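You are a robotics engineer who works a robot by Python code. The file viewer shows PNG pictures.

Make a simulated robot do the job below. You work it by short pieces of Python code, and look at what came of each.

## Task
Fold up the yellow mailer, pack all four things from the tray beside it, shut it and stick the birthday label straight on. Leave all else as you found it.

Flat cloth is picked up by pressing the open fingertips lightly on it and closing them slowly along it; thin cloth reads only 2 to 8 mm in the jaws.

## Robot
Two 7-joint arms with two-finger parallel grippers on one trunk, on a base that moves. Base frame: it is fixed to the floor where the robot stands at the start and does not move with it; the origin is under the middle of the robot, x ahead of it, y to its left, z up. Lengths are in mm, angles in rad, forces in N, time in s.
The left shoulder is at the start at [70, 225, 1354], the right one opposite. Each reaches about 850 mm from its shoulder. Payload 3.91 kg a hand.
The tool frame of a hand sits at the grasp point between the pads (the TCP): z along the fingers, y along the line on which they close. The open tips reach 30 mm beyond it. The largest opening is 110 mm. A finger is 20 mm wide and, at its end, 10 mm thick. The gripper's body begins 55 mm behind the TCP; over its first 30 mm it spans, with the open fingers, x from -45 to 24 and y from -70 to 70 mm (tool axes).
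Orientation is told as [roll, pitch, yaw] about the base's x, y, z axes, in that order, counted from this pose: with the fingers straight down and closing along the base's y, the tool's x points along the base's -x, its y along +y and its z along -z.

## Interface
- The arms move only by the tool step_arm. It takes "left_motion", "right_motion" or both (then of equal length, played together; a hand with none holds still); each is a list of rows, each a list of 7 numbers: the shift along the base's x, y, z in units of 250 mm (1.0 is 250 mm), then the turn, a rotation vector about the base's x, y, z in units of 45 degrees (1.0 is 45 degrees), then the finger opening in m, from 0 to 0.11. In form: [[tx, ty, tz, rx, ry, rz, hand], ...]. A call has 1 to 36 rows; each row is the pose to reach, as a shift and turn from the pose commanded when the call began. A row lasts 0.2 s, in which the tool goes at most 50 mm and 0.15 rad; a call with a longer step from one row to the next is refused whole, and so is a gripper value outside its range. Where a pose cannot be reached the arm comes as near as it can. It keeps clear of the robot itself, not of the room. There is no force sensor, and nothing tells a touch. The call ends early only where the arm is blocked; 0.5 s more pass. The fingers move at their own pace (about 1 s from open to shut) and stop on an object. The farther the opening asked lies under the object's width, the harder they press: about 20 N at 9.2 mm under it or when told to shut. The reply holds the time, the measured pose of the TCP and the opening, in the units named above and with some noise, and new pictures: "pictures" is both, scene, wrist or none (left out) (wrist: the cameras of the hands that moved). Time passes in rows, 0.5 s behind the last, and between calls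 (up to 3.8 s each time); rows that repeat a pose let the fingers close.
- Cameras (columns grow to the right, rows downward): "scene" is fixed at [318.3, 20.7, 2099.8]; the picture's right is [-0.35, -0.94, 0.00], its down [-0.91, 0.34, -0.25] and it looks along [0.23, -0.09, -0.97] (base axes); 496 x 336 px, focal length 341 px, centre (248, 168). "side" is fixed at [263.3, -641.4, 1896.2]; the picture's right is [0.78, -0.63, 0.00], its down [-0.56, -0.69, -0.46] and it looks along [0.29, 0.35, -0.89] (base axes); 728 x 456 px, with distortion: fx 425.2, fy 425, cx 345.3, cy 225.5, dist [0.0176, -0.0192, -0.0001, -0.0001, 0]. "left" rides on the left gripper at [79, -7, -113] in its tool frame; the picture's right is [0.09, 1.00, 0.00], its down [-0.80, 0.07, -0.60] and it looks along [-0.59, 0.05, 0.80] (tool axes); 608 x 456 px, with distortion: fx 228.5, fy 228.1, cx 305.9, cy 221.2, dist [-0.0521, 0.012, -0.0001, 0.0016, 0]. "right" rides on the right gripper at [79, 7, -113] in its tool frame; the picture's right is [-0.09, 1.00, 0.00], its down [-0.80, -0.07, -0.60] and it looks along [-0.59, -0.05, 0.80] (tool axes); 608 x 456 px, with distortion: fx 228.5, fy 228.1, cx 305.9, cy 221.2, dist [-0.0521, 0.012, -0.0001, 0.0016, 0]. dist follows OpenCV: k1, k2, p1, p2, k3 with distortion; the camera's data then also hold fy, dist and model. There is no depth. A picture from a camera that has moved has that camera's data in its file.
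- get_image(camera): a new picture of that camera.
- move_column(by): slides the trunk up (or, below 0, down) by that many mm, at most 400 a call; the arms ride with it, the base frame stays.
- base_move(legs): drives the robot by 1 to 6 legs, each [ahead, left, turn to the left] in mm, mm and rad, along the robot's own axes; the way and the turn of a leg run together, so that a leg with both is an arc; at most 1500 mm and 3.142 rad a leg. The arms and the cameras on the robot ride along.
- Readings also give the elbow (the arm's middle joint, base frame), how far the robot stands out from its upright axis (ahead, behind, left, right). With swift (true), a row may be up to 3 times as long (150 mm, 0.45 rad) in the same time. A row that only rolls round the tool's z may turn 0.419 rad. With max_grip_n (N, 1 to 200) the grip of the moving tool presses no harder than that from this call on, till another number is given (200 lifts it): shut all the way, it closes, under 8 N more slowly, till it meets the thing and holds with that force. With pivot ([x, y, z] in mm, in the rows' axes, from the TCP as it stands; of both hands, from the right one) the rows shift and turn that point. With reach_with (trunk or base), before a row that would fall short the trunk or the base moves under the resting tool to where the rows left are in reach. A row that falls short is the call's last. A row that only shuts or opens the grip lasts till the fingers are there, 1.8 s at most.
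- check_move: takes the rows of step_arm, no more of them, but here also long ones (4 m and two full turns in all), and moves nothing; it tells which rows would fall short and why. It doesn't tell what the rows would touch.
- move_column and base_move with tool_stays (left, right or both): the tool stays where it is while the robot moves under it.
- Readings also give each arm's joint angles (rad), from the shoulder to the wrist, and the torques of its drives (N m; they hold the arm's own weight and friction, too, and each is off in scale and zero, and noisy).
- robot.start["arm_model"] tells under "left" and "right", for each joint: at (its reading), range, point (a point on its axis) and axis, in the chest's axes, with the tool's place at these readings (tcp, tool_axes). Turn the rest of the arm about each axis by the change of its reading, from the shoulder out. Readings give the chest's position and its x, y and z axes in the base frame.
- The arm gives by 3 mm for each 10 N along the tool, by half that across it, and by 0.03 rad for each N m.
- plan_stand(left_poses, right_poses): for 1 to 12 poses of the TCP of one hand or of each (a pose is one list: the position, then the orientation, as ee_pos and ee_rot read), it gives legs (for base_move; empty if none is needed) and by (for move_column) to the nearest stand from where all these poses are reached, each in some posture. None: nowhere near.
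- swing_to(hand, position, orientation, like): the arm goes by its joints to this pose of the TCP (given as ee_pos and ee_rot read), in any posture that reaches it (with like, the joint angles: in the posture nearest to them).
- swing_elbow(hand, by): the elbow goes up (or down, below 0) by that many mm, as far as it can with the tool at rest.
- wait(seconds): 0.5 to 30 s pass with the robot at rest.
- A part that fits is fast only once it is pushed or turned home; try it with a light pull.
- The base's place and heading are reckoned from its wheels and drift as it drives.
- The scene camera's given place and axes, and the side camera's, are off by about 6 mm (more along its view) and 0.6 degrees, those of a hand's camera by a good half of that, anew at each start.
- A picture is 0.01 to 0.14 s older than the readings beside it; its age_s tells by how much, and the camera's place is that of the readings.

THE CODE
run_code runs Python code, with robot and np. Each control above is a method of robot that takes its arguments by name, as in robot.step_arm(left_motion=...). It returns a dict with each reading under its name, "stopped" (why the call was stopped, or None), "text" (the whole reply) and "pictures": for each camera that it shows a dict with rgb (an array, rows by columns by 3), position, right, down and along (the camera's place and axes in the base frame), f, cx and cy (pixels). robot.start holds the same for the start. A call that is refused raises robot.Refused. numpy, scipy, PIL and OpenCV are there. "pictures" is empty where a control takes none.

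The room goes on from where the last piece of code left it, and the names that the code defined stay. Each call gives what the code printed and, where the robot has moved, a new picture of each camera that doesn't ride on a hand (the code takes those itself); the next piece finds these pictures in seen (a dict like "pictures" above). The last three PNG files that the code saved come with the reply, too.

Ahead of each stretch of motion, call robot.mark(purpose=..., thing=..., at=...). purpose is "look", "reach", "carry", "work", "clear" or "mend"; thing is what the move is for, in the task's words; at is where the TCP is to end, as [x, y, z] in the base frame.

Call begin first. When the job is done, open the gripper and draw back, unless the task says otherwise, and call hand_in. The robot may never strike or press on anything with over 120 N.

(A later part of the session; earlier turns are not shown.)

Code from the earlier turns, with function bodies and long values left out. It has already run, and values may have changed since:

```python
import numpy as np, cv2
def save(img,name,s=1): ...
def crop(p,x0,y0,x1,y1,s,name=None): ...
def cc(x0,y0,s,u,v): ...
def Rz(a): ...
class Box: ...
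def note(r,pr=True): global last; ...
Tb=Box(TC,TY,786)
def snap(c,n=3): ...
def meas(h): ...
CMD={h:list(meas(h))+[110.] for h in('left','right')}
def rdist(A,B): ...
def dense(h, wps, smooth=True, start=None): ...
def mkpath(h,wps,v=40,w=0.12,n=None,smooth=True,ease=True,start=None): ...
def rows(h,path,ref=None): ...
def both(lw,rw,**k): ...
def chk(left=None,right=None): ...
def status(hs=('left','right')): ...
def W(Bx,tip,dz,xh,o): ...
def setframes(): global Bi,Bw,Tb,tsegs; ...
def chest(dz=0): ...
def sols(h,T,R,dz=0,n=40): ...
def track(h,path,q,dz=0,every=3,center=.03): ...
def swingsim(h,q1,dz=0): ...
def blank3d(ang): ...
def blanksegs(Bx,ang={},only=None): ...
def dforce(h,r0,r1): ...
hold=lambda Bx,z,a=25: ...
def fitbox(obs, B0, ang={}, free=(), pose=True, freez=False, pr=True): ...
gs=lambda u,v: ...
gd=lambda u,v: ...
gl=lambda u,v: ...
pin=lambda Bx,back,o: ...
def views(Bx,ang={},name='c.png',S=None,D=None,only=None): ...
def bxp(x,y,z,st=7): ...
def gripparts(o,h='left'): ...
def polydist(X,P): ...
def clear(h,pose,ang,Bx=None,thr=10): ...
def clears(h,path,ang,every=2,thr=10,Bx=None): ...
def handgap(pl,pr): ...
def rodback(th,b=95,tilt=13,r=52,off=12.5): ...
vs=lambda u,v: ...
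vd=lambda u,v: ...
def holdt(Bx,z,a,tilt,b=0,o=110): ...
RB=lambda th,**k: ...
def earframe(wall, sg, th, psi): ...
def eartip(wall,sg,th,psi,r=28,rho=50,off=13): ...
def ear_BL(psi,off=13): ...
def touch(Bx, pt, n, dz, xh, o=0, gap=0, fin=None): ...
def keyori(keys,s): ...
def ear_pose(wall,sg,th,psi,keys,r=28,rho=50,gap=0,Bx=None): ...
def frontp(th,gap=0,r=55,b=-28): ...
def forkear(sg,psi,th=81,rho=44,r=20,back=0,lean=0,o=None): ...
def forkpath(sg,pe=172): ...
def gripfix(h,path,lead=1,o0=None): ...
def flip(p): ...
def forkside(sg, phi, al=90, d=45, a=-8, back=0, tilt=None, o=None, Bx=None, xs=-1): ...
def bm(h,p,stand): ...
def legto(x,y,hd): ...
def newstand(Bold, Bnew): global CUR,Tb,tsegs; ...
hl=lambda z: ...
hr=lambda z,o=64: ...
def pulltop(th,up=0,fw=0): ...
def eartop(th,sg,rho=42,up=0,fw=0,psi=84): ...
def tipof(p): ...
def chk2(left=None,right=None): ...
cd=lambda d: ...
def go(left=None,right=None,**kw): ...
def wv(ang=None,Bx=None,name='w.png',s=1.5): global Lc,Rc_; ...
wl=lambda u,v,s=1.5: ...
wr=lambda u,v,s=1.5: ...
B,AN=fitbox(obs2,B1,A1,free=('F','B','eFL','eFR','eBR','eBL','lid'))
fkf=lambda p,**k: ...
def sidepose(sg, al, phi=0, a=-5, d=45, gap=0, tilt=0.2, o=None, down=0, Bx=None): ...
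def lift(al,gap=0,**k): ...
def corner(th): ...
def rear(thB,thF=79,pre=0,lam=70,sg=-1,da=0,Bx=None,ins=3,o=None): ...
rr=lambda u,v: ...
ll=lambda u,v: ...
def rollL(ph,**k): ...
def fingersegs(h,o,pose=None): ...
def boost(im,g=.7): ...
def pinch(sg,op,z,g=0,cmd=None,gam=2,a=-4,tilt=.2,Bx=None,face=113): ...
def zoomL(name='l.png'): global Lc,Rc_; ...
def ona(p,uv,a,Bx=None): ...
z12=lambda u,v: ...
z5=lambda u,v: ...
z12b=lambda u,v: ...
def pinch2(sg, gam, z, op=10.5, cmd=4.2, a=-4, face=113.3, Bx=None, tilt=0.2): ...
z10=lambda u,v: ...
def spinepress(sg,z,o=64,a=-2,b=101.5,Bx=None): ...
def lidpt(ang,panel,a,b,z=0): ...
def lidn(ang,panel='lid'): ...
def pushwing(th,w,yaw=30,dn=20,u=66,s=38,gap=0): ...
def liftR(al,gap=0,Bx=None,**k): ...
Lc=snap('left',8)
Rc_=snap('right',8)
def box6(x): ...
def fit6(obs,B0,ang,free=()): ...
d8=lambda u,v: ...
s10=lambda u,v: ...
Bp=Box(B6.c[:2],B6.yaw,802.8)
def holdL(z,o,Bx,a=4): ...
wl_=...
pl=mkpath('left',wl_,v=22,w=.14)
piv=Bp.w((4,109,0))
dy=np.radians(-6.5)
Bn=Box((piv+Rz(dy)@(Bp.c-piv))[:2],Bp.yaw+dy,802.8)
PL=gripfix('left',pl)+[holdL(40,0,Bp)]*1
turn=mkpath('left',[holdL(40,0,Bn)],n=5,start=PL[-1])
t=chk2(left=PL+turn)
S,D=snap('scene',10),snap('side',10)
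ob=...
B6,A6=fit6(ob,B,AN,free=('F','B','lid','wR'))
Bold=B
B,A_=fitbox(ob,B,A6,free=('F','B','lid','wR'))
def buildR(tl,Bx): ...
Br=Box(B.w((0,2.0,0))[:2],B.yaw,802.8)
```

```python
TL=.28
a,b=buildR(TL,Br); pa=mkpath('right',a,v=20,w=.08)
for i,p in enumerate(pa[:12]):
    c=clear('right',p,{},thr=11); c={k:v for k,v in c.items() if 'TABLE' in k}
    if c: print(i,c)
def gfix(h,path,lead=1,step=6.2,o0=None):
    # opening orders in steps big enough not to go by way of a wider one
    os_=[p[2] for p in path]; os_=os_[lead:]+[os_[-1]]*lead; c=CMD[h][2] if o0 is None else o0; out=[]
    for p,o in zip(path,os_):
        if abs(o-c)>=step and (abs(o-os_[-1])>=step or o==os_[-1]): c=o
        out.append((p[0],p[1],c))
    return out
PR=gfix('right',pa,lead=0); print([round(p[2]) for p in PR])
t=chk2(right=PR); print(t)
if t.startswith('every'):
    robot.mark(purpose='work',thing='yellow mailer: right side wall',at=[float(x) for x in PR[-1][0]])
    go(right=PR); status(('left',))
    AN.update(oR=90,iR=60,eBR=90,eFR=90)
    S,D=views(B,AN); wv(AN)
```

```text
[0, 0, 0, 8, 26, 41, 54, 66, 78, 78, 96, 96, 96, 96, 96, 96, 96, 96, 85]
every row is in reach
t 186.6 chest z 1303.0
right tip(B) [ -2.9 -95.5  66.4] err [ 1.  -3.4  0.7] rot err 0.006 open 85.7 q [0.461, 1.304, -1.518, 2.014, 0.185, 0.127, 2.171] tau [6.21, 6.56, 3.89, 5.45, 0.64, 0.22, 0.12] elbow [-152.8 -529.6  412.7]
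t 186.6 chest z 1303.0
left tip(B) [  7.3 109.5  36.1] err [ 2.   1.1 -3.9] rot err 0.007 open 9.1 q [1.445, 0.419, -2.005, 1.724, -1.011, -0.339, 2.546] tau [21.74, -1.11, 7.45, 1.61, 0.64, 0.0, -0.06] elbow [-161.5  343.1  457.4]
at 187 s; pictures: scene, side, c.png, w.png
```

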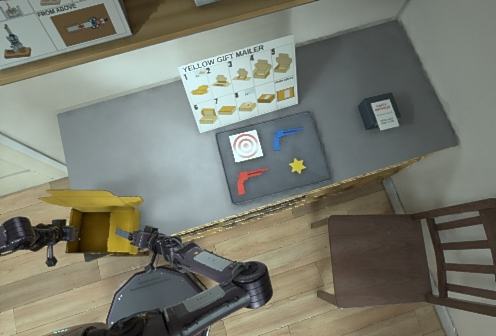

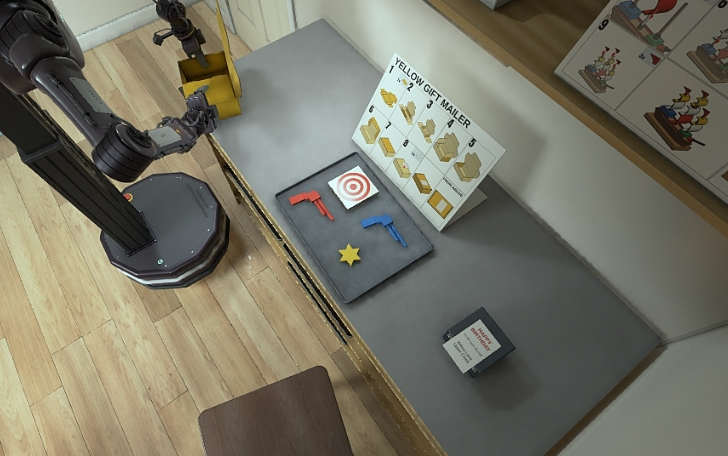

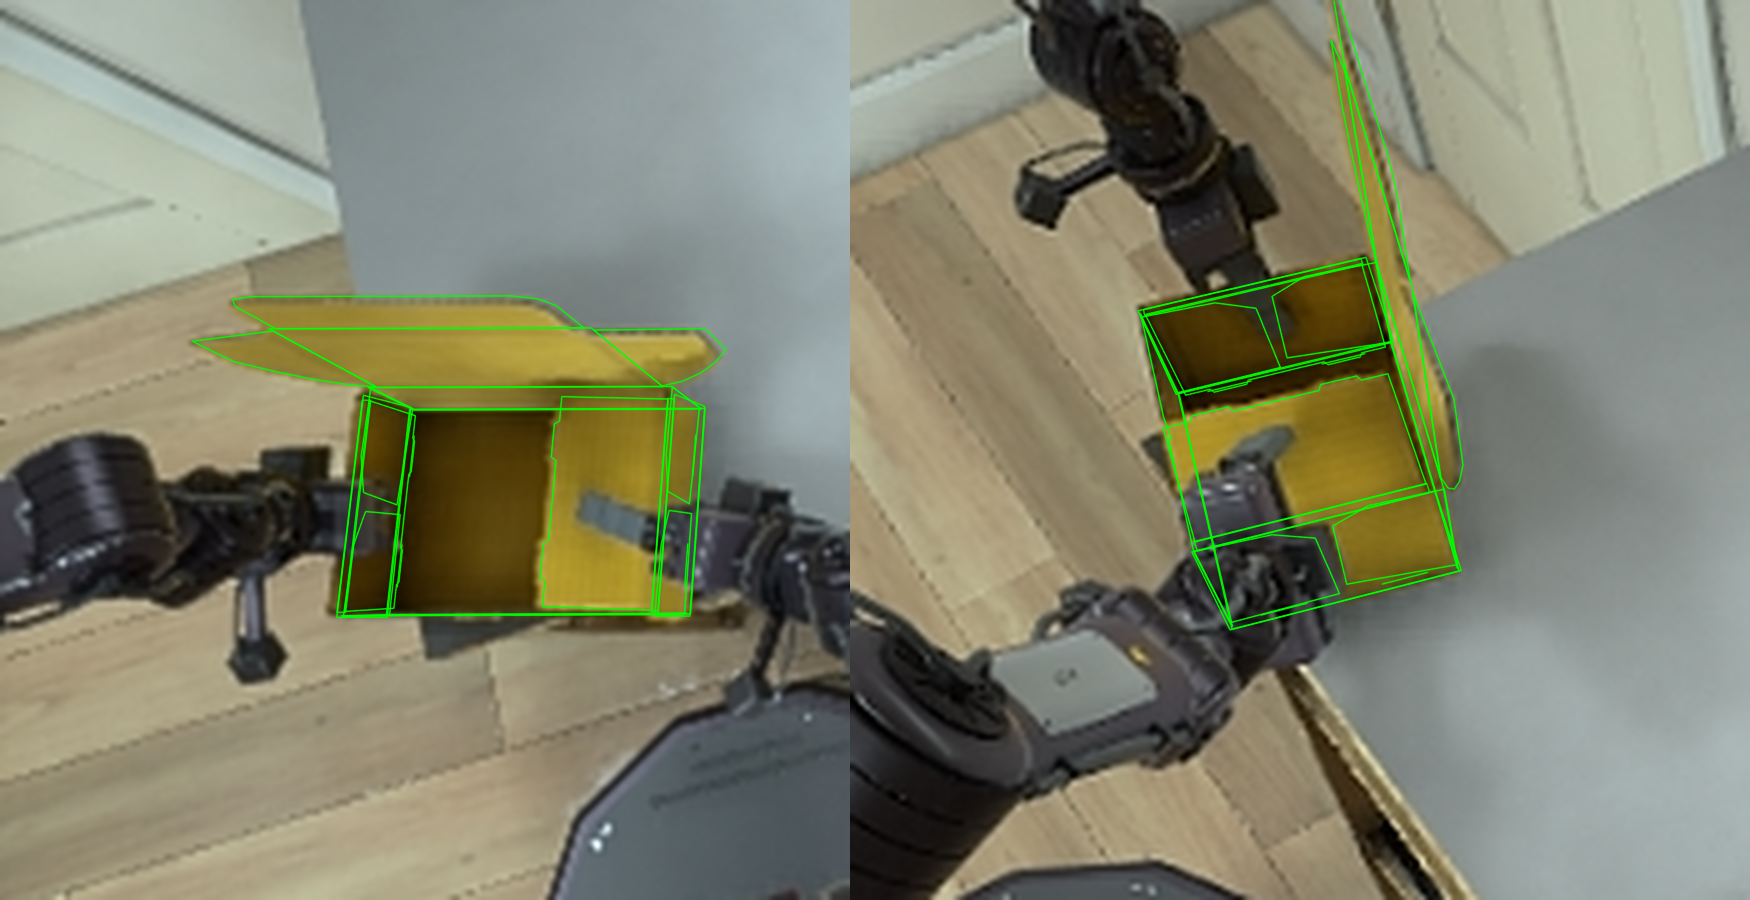

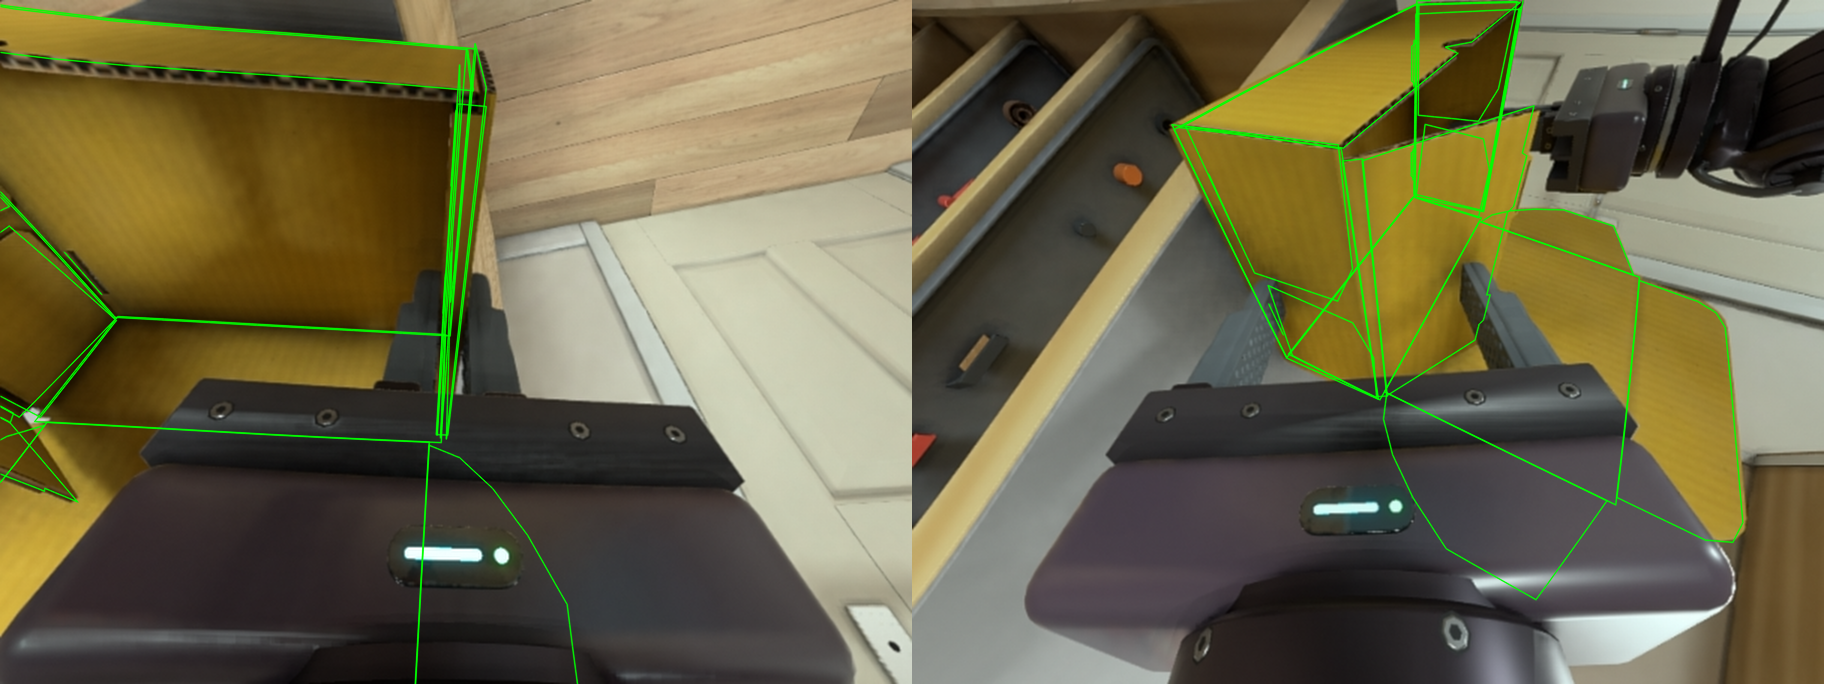

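```python
Br=Box(B.w((0,2.3,0))[:2],B.yaw,802.8); kw=dict(tilt=TL,Bx=Br,a=-1)
b=[sidepose(-1,90,ph,a=-3,tilt=TL,Bx=Br,d=np.interp(ph,[95,135],[45,52])) for ph in (75,90,105,120,135)]+[pinch(-1,44,17,g=1,gam=10,**kw),pinch(-1,40,12.5,g=1,gam=3,**kw)]
pb=gfix('right',mkpath('right',b,v=14,w=.075,ease=False),lead=1,step=4)
pc=[pinch(-1,op,z,cmd=cm,gam=2,**kw) for op,cm,z in((37,30,12.3),(32,23,12.6),(27,16,13),(22,9,13.5),(17,0,14),(13,0,14.5),(10,0,14.5))]
pd=[pinch2(-1,g,z,cmd=c,**kw) for g,z,c in((0,14.5,0),(-1.5,14.5,0),(-3,14,4.2),(-4.5,13,4.2),(-4.5,10,4.2),(-4.5,7,4.2),(-4.5,4,4.2),(-4.5,1.5,4.2),(-4.5,1.5,4.2))]
PR=pb+pc+pd; print(len(PR),[round(p[2]) for p in PR])
t=chk2(right=PR); print(t)
def zoomR(name='r.png'):
    global Lc,Rc_
    Rc_=snap('right',12); Lc=snap('left',8)
    save(np.hstack([boost(crop(Rc_,240,70,370,270,5),.6),boost(crop(Rc_,255,90,355,190,10),.6)]),name)
if t.startswith('every'):
    r0=last
    robot.mark(purpose='work',thing='yellow mailer: right side wall, tabs into their slots',at=[float(x) for x in PR[-1][0]])
    go(right=PR); status(('left',))
    AN.update(iR=180,sR=90)
    S,D=views(B,AN); wv(None); zoomR()
```

```text
30 [78, 74, 74, 67, 67, 59, 54, 48, 48, 48, 48, 48, 40, 40, 30, 23, 16, 9, 0, 0, 0, 0, 0, 4, 4, 4, 4, 4, 4, 4]
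every row is in reach
t 192.7 chest z 1301.6
right tip(B) [  -0.7 -110.6    9.2] err [ 0.3 -0.5  7.7] rot err 0.030 open 11.0 q [0.88, 0.682, -1.508, 1.899, -1.356, -0.899, 2.969] tau [7.13, 1.51, 1.87, 1.44, -0.2, 0.12, 0.05] elbow [ -45.1 -387.8  346. ]
t 192.7 chest z 1301.6
left tip(B) [  5.3 108.6  35.1] err [ 0.2  0.2 -4.8] rot err 0.005 open 9.1 q [1.445, 0.422, -2.004, 1.724, -1.009, -0.335, 2.546] tau [23.6, -0.94, 7.7, 1.59, 0.13, -0.36, 0.03] elbow [-161.1  339.2  459. ]
at 193 s; pictures: scene, side, c.png, w.png, r.png
```

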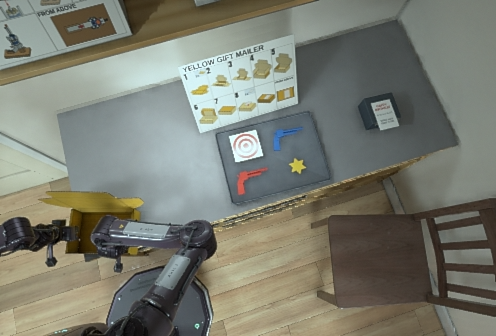

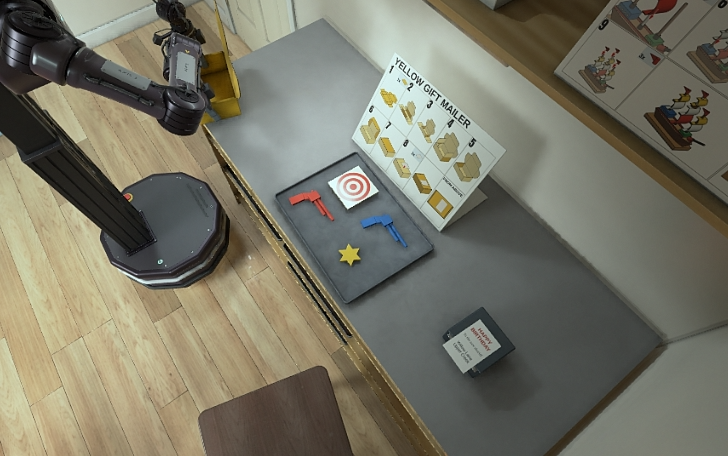

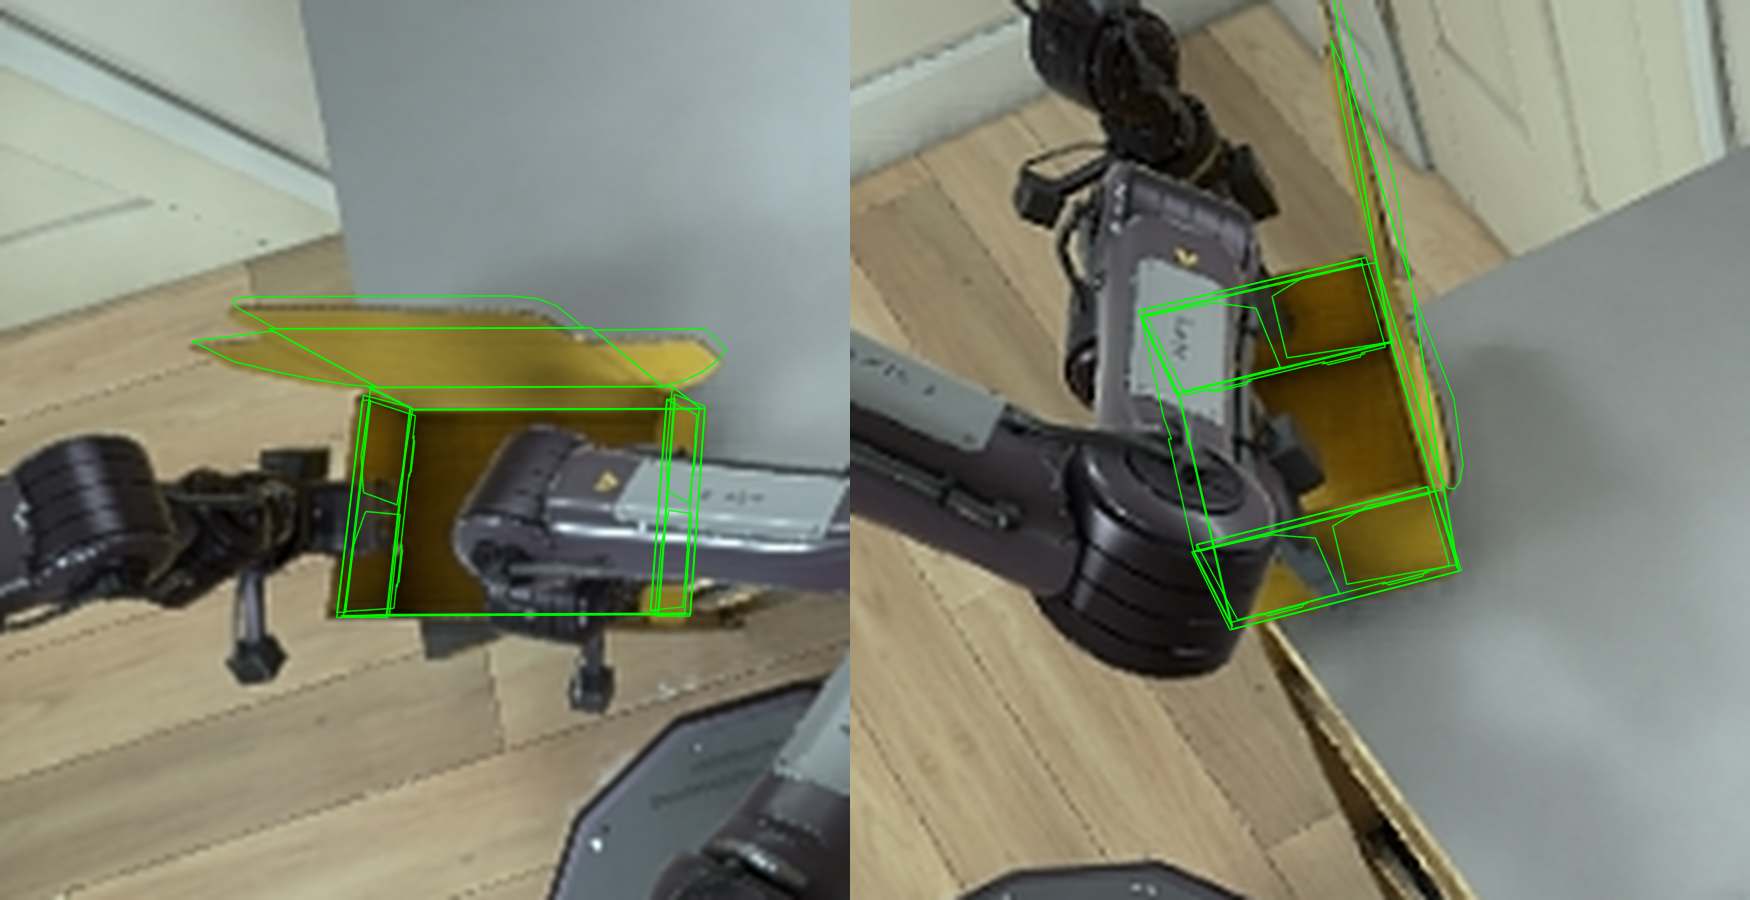

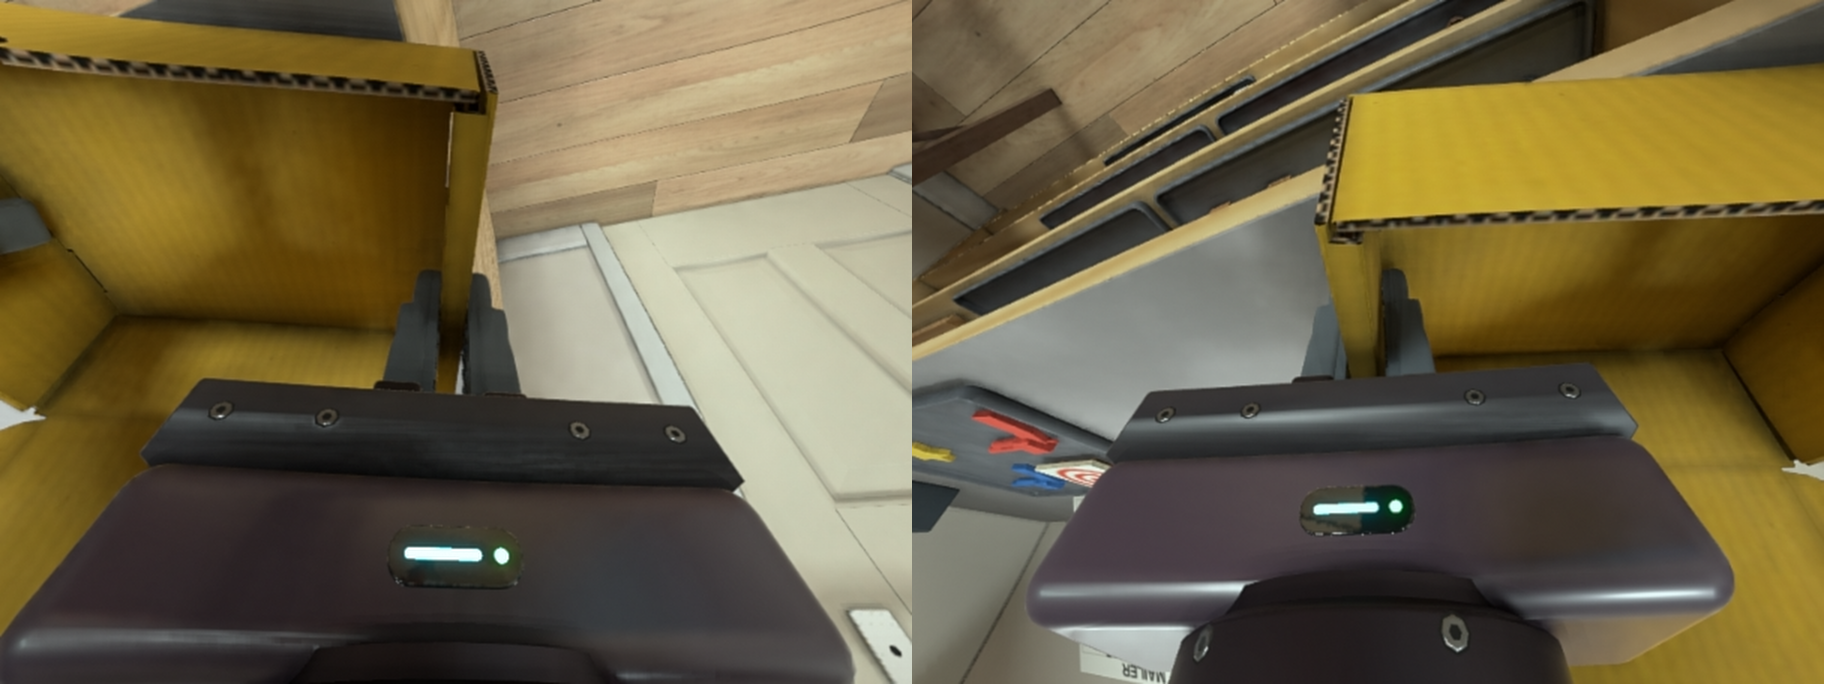

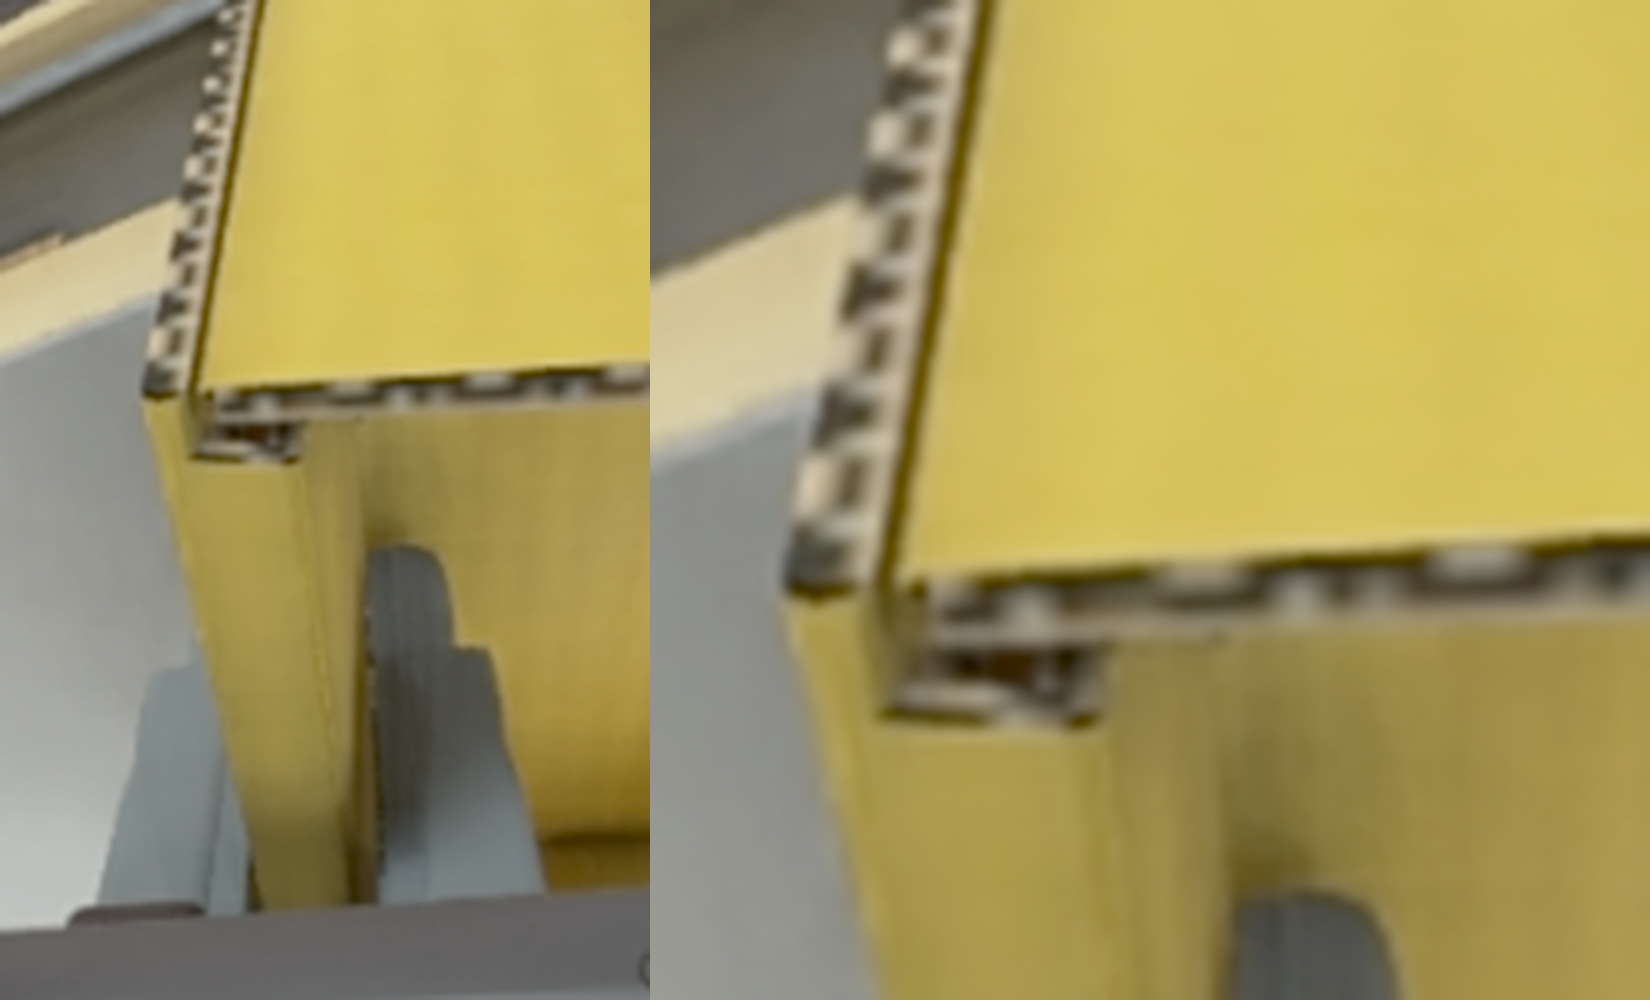

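```python
r10=lambda u,v:cc(255,90,10,u-650,v)
for n,uv,a in [('spine top inner',r10(1090,732),-74),('spine top outer',r10(880,724),-74),('outer wall top out',r10(785,597),-77.5),('front wall top',r10(1640,538),-78.3),('fw end',r10(905,580),-78.3)]:
    print(n,ona(Rc_,uv,a).round(1))
Lc=snap('left',14); save(np.hstack([boost(crop(Lc,0,120,100,240,9),.6),boost(crop(Rc_,508,150,608,270,9),.6)]),'l.png')
```

```text
spine top inner [ -74.  -105.    69.1]
spine top outer [ -74.  -111.7   68.1]
outer wall top out [ -77.5 -114.2   66.2]
front wall top [-78.3 -88.4  66.8]
fw end [ -78.3 -110.3   66.9]
at 193 s; pictures: l.png
```

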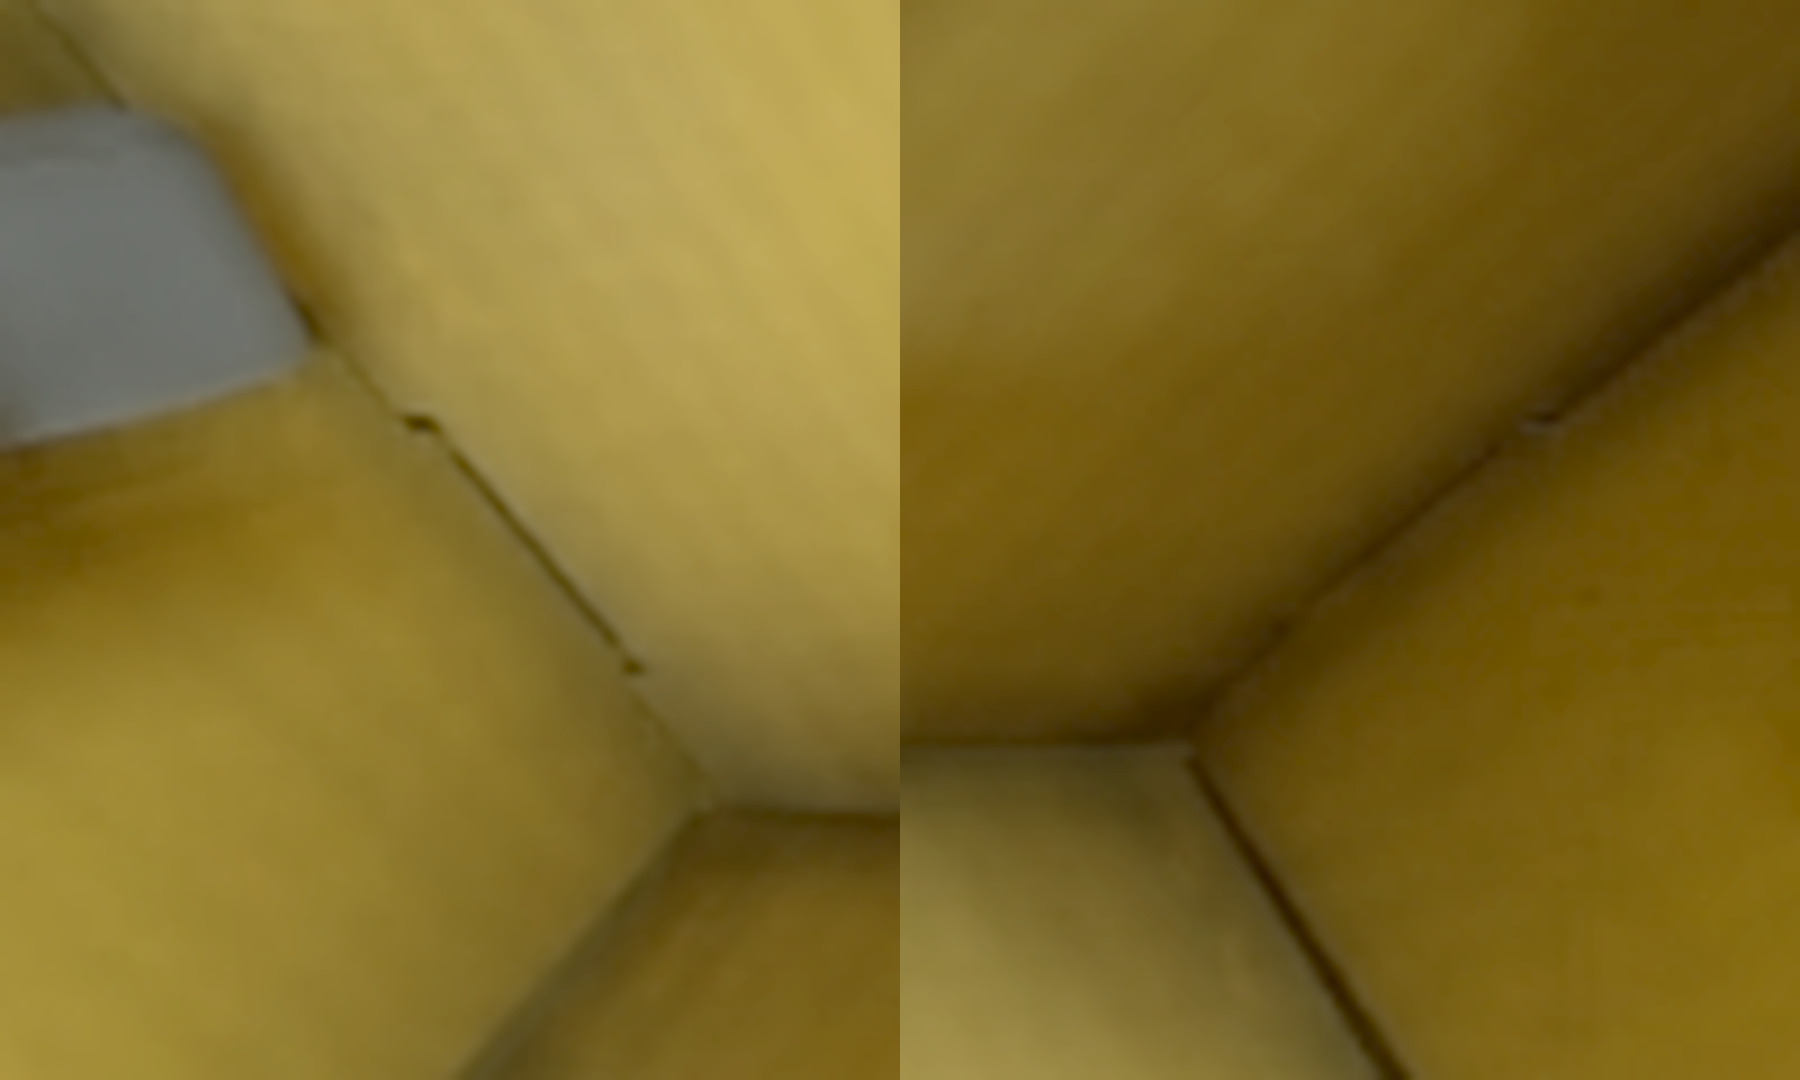

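```python
Br=Box(B.w((0,1.5,0))[:2],B.yaw,802.8); kw=dict(tilt=TL,Bx=Br,a=-1)
PR=[pinch2(-1,-3,8,cmd=10.5,**kw),pinch(-1,10,10,cmd=19,gam=-1.5,face=114.5,**kw),pinch(-1,10,14,cmd=27,gam=0,face=113.5,**kw),pinch(-1,10,28,cmd=27,gam=1,face=113.5,**kw),pinch(-1,10,48,cmd=27,gam=3,face=113.5,**kw),pinch(-1,10,68,cmd=27,gam=5,face=113.5,**kw),pinch(-1,10,84,cmd=27,gam=7,face=113,**kw)]
t=chk2(right=PR); print(t)
if t.startswith('every'):
    robot.mark(purpose='work',thing='yellow mailer: see that the right wall holds',at=[float(x) for x in PR[-1][0]])
    go(right=PR)
    Rc_=snap('right',14); Lc=snap('left',14); S,D=views(B,AN)
    save(np.hstack([boost(crop(Rc_,230,0,400,260,4),.7),boost(crop(Lc,0,110,100,240,8),.6)]),'r.png')
    save(np.hstack([boost(crop(Rc_,255,0,335,60,12),.7),boost(crop(Lc,275,35,355,95,12),.7)]),'l.png')
```

```text
every row is in reach
t 194.6 chest z 1302.1
right tip(B) [  -1.1 -109.4   83.2] err [ 0.  -2.7 -0.7] rot err 0.008 open 27.4 q [0.92, 0.874, -1.372, 2.169, -1.361, -0.768, 3.004] tau [11.9, 1.92, 6.41, 4.43, 0.27, -0.16, 0.15] elbow [ -57.  -432.8  375. ]
at 195 s; pictures: scene, side, c.png, r.png, l.png
```

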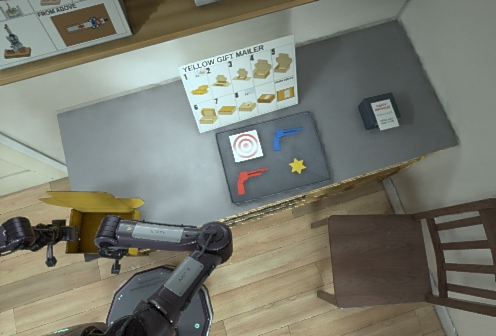

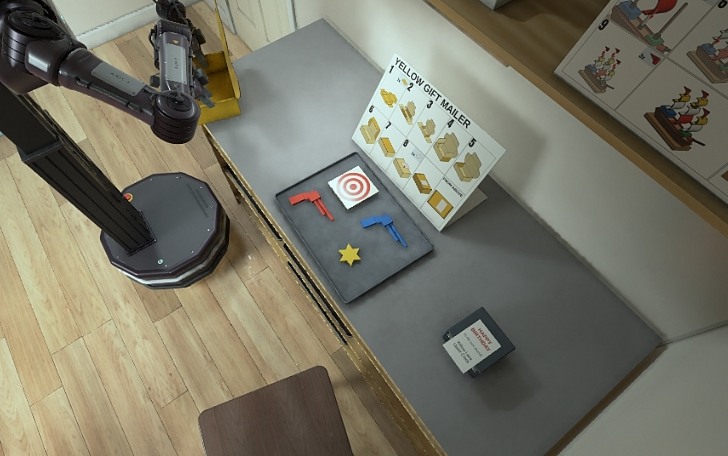

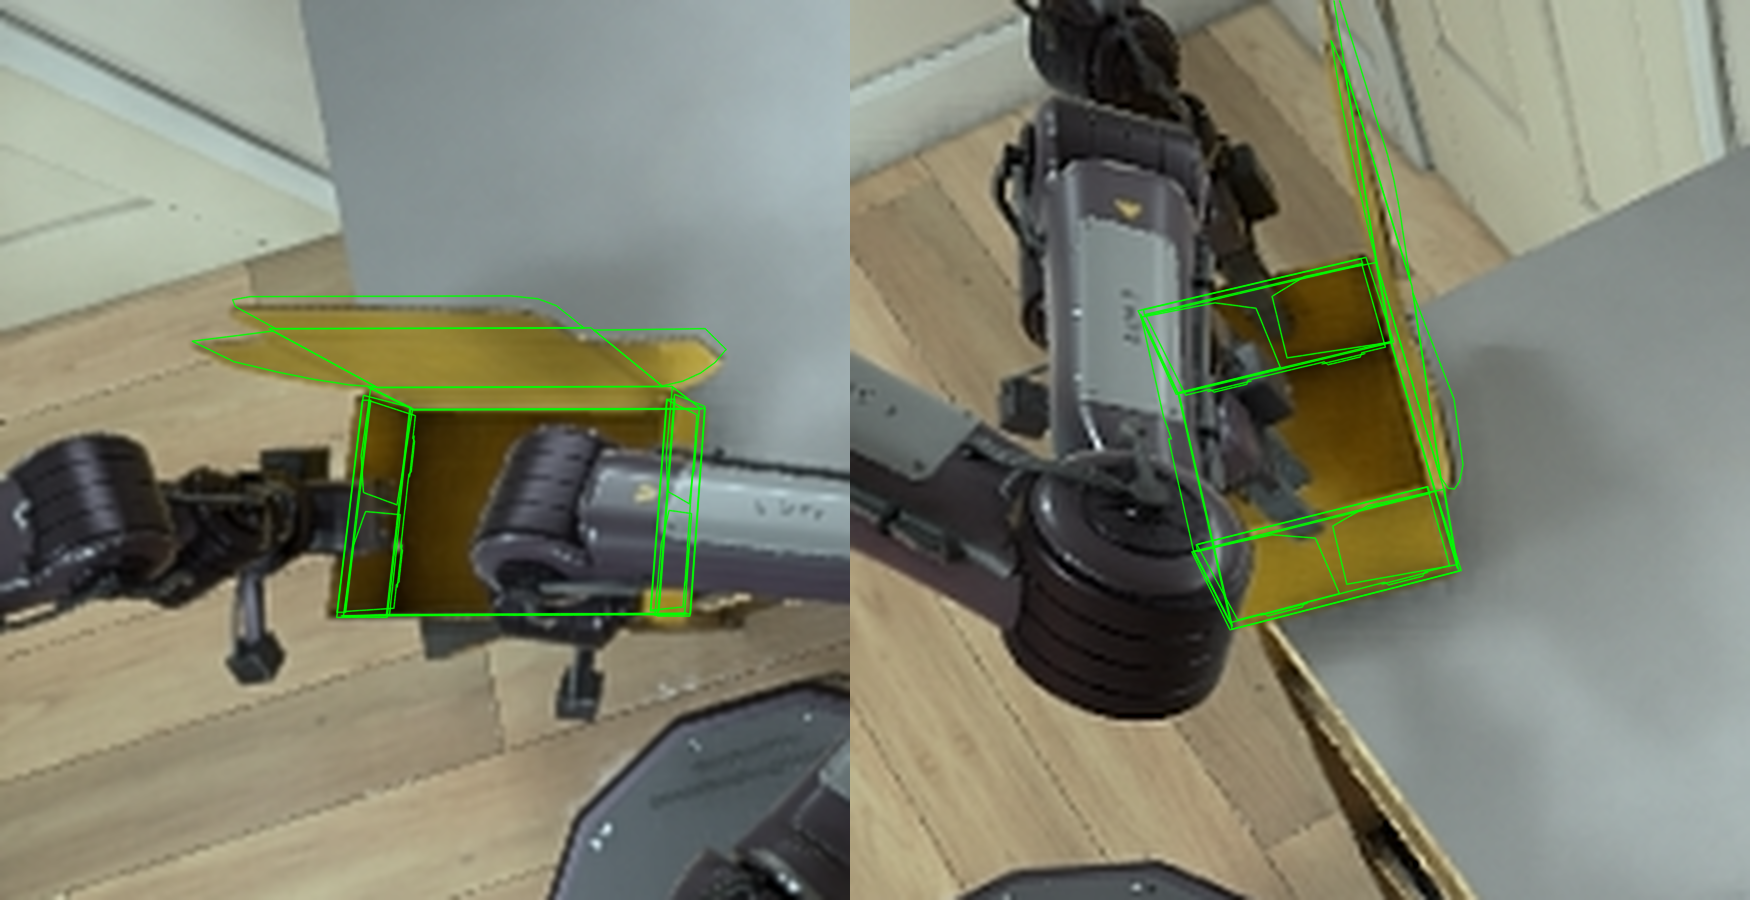

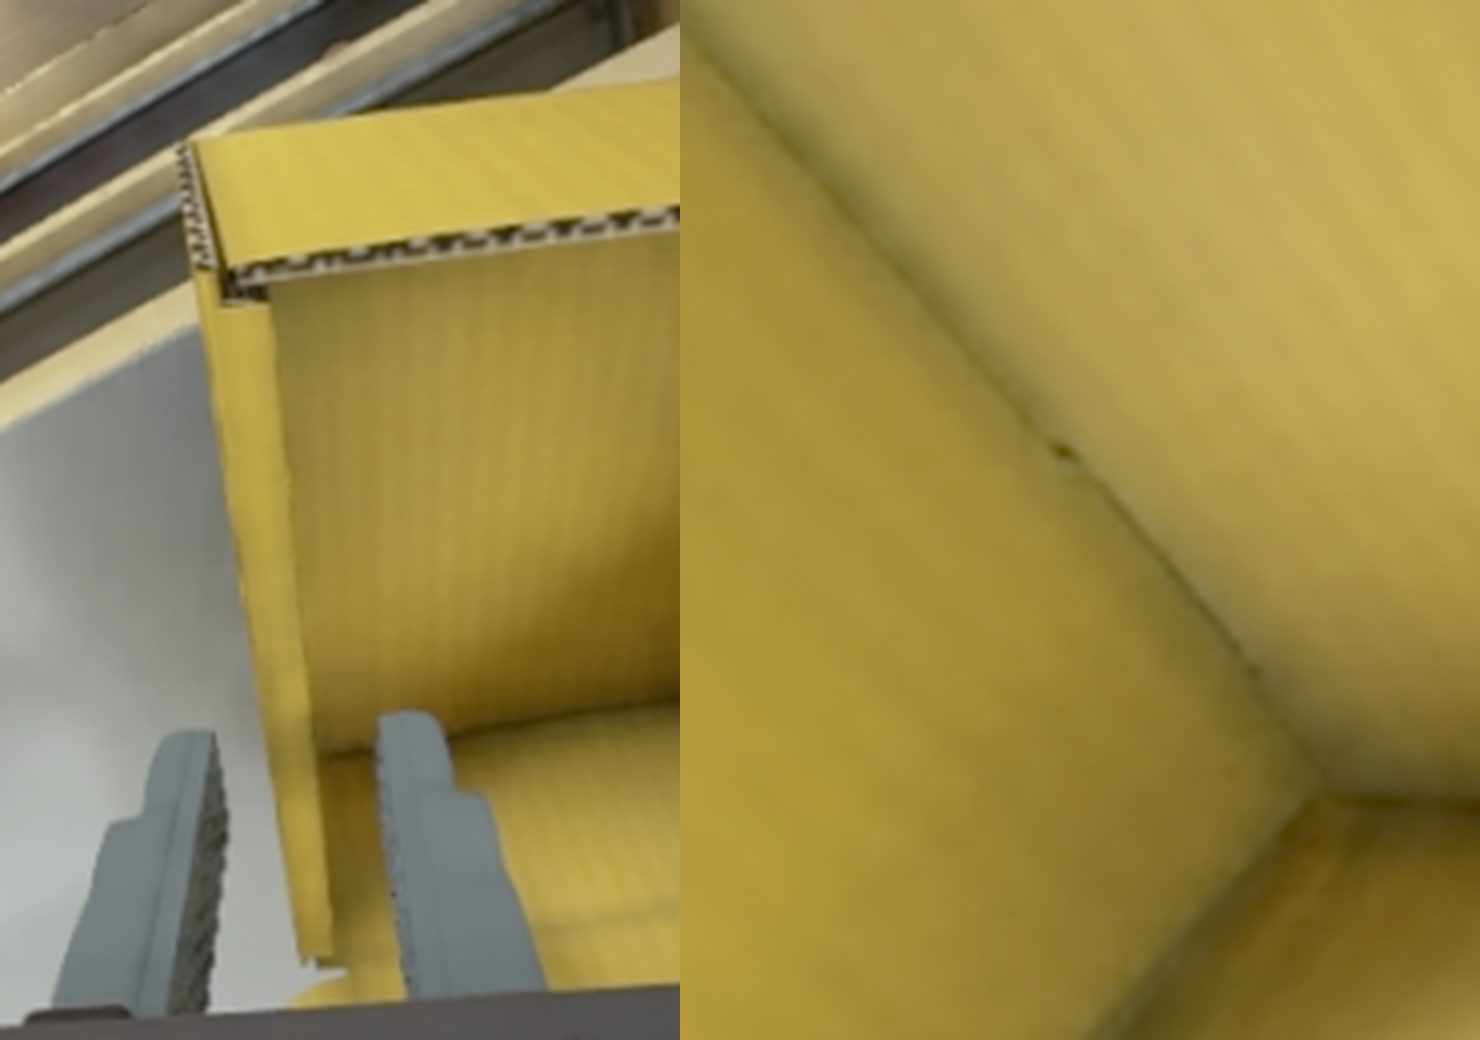

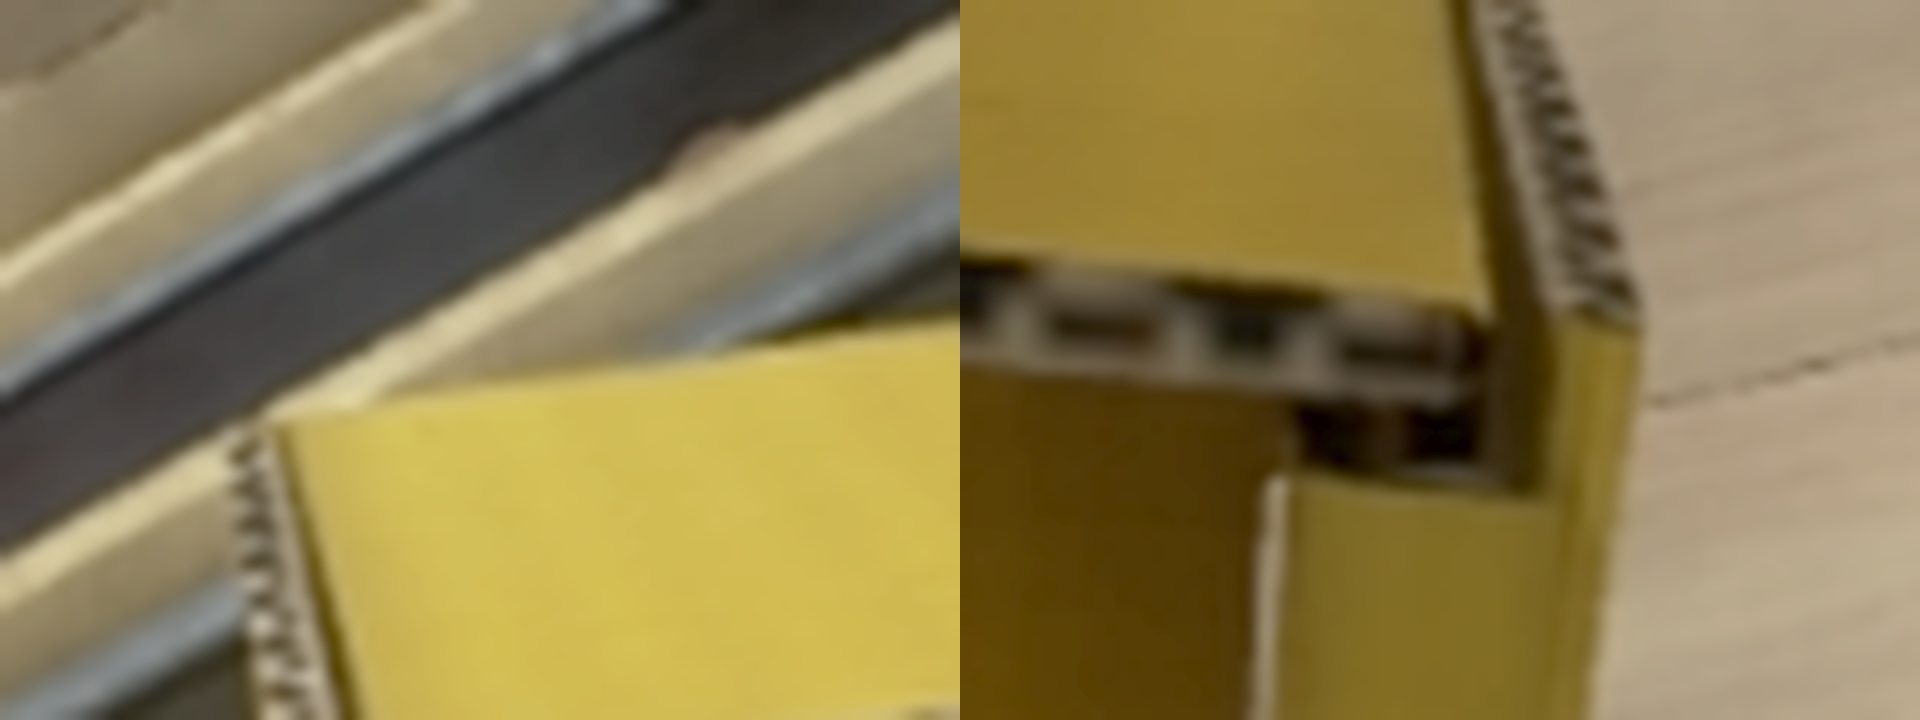

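```python
Rc_=snap('right',20)
save(boost(crop(Rc_,270,55,320,90,24),.7),'r.png')
S,D=snap('scene',16),snap('side',16)
save(crop(S,205,100,345,215,10),'s.png'); save(crop(D,265,140,445,310,7),'d.png')
```

```text
at 195 s; pictures: r.png, s.png, d.png
```

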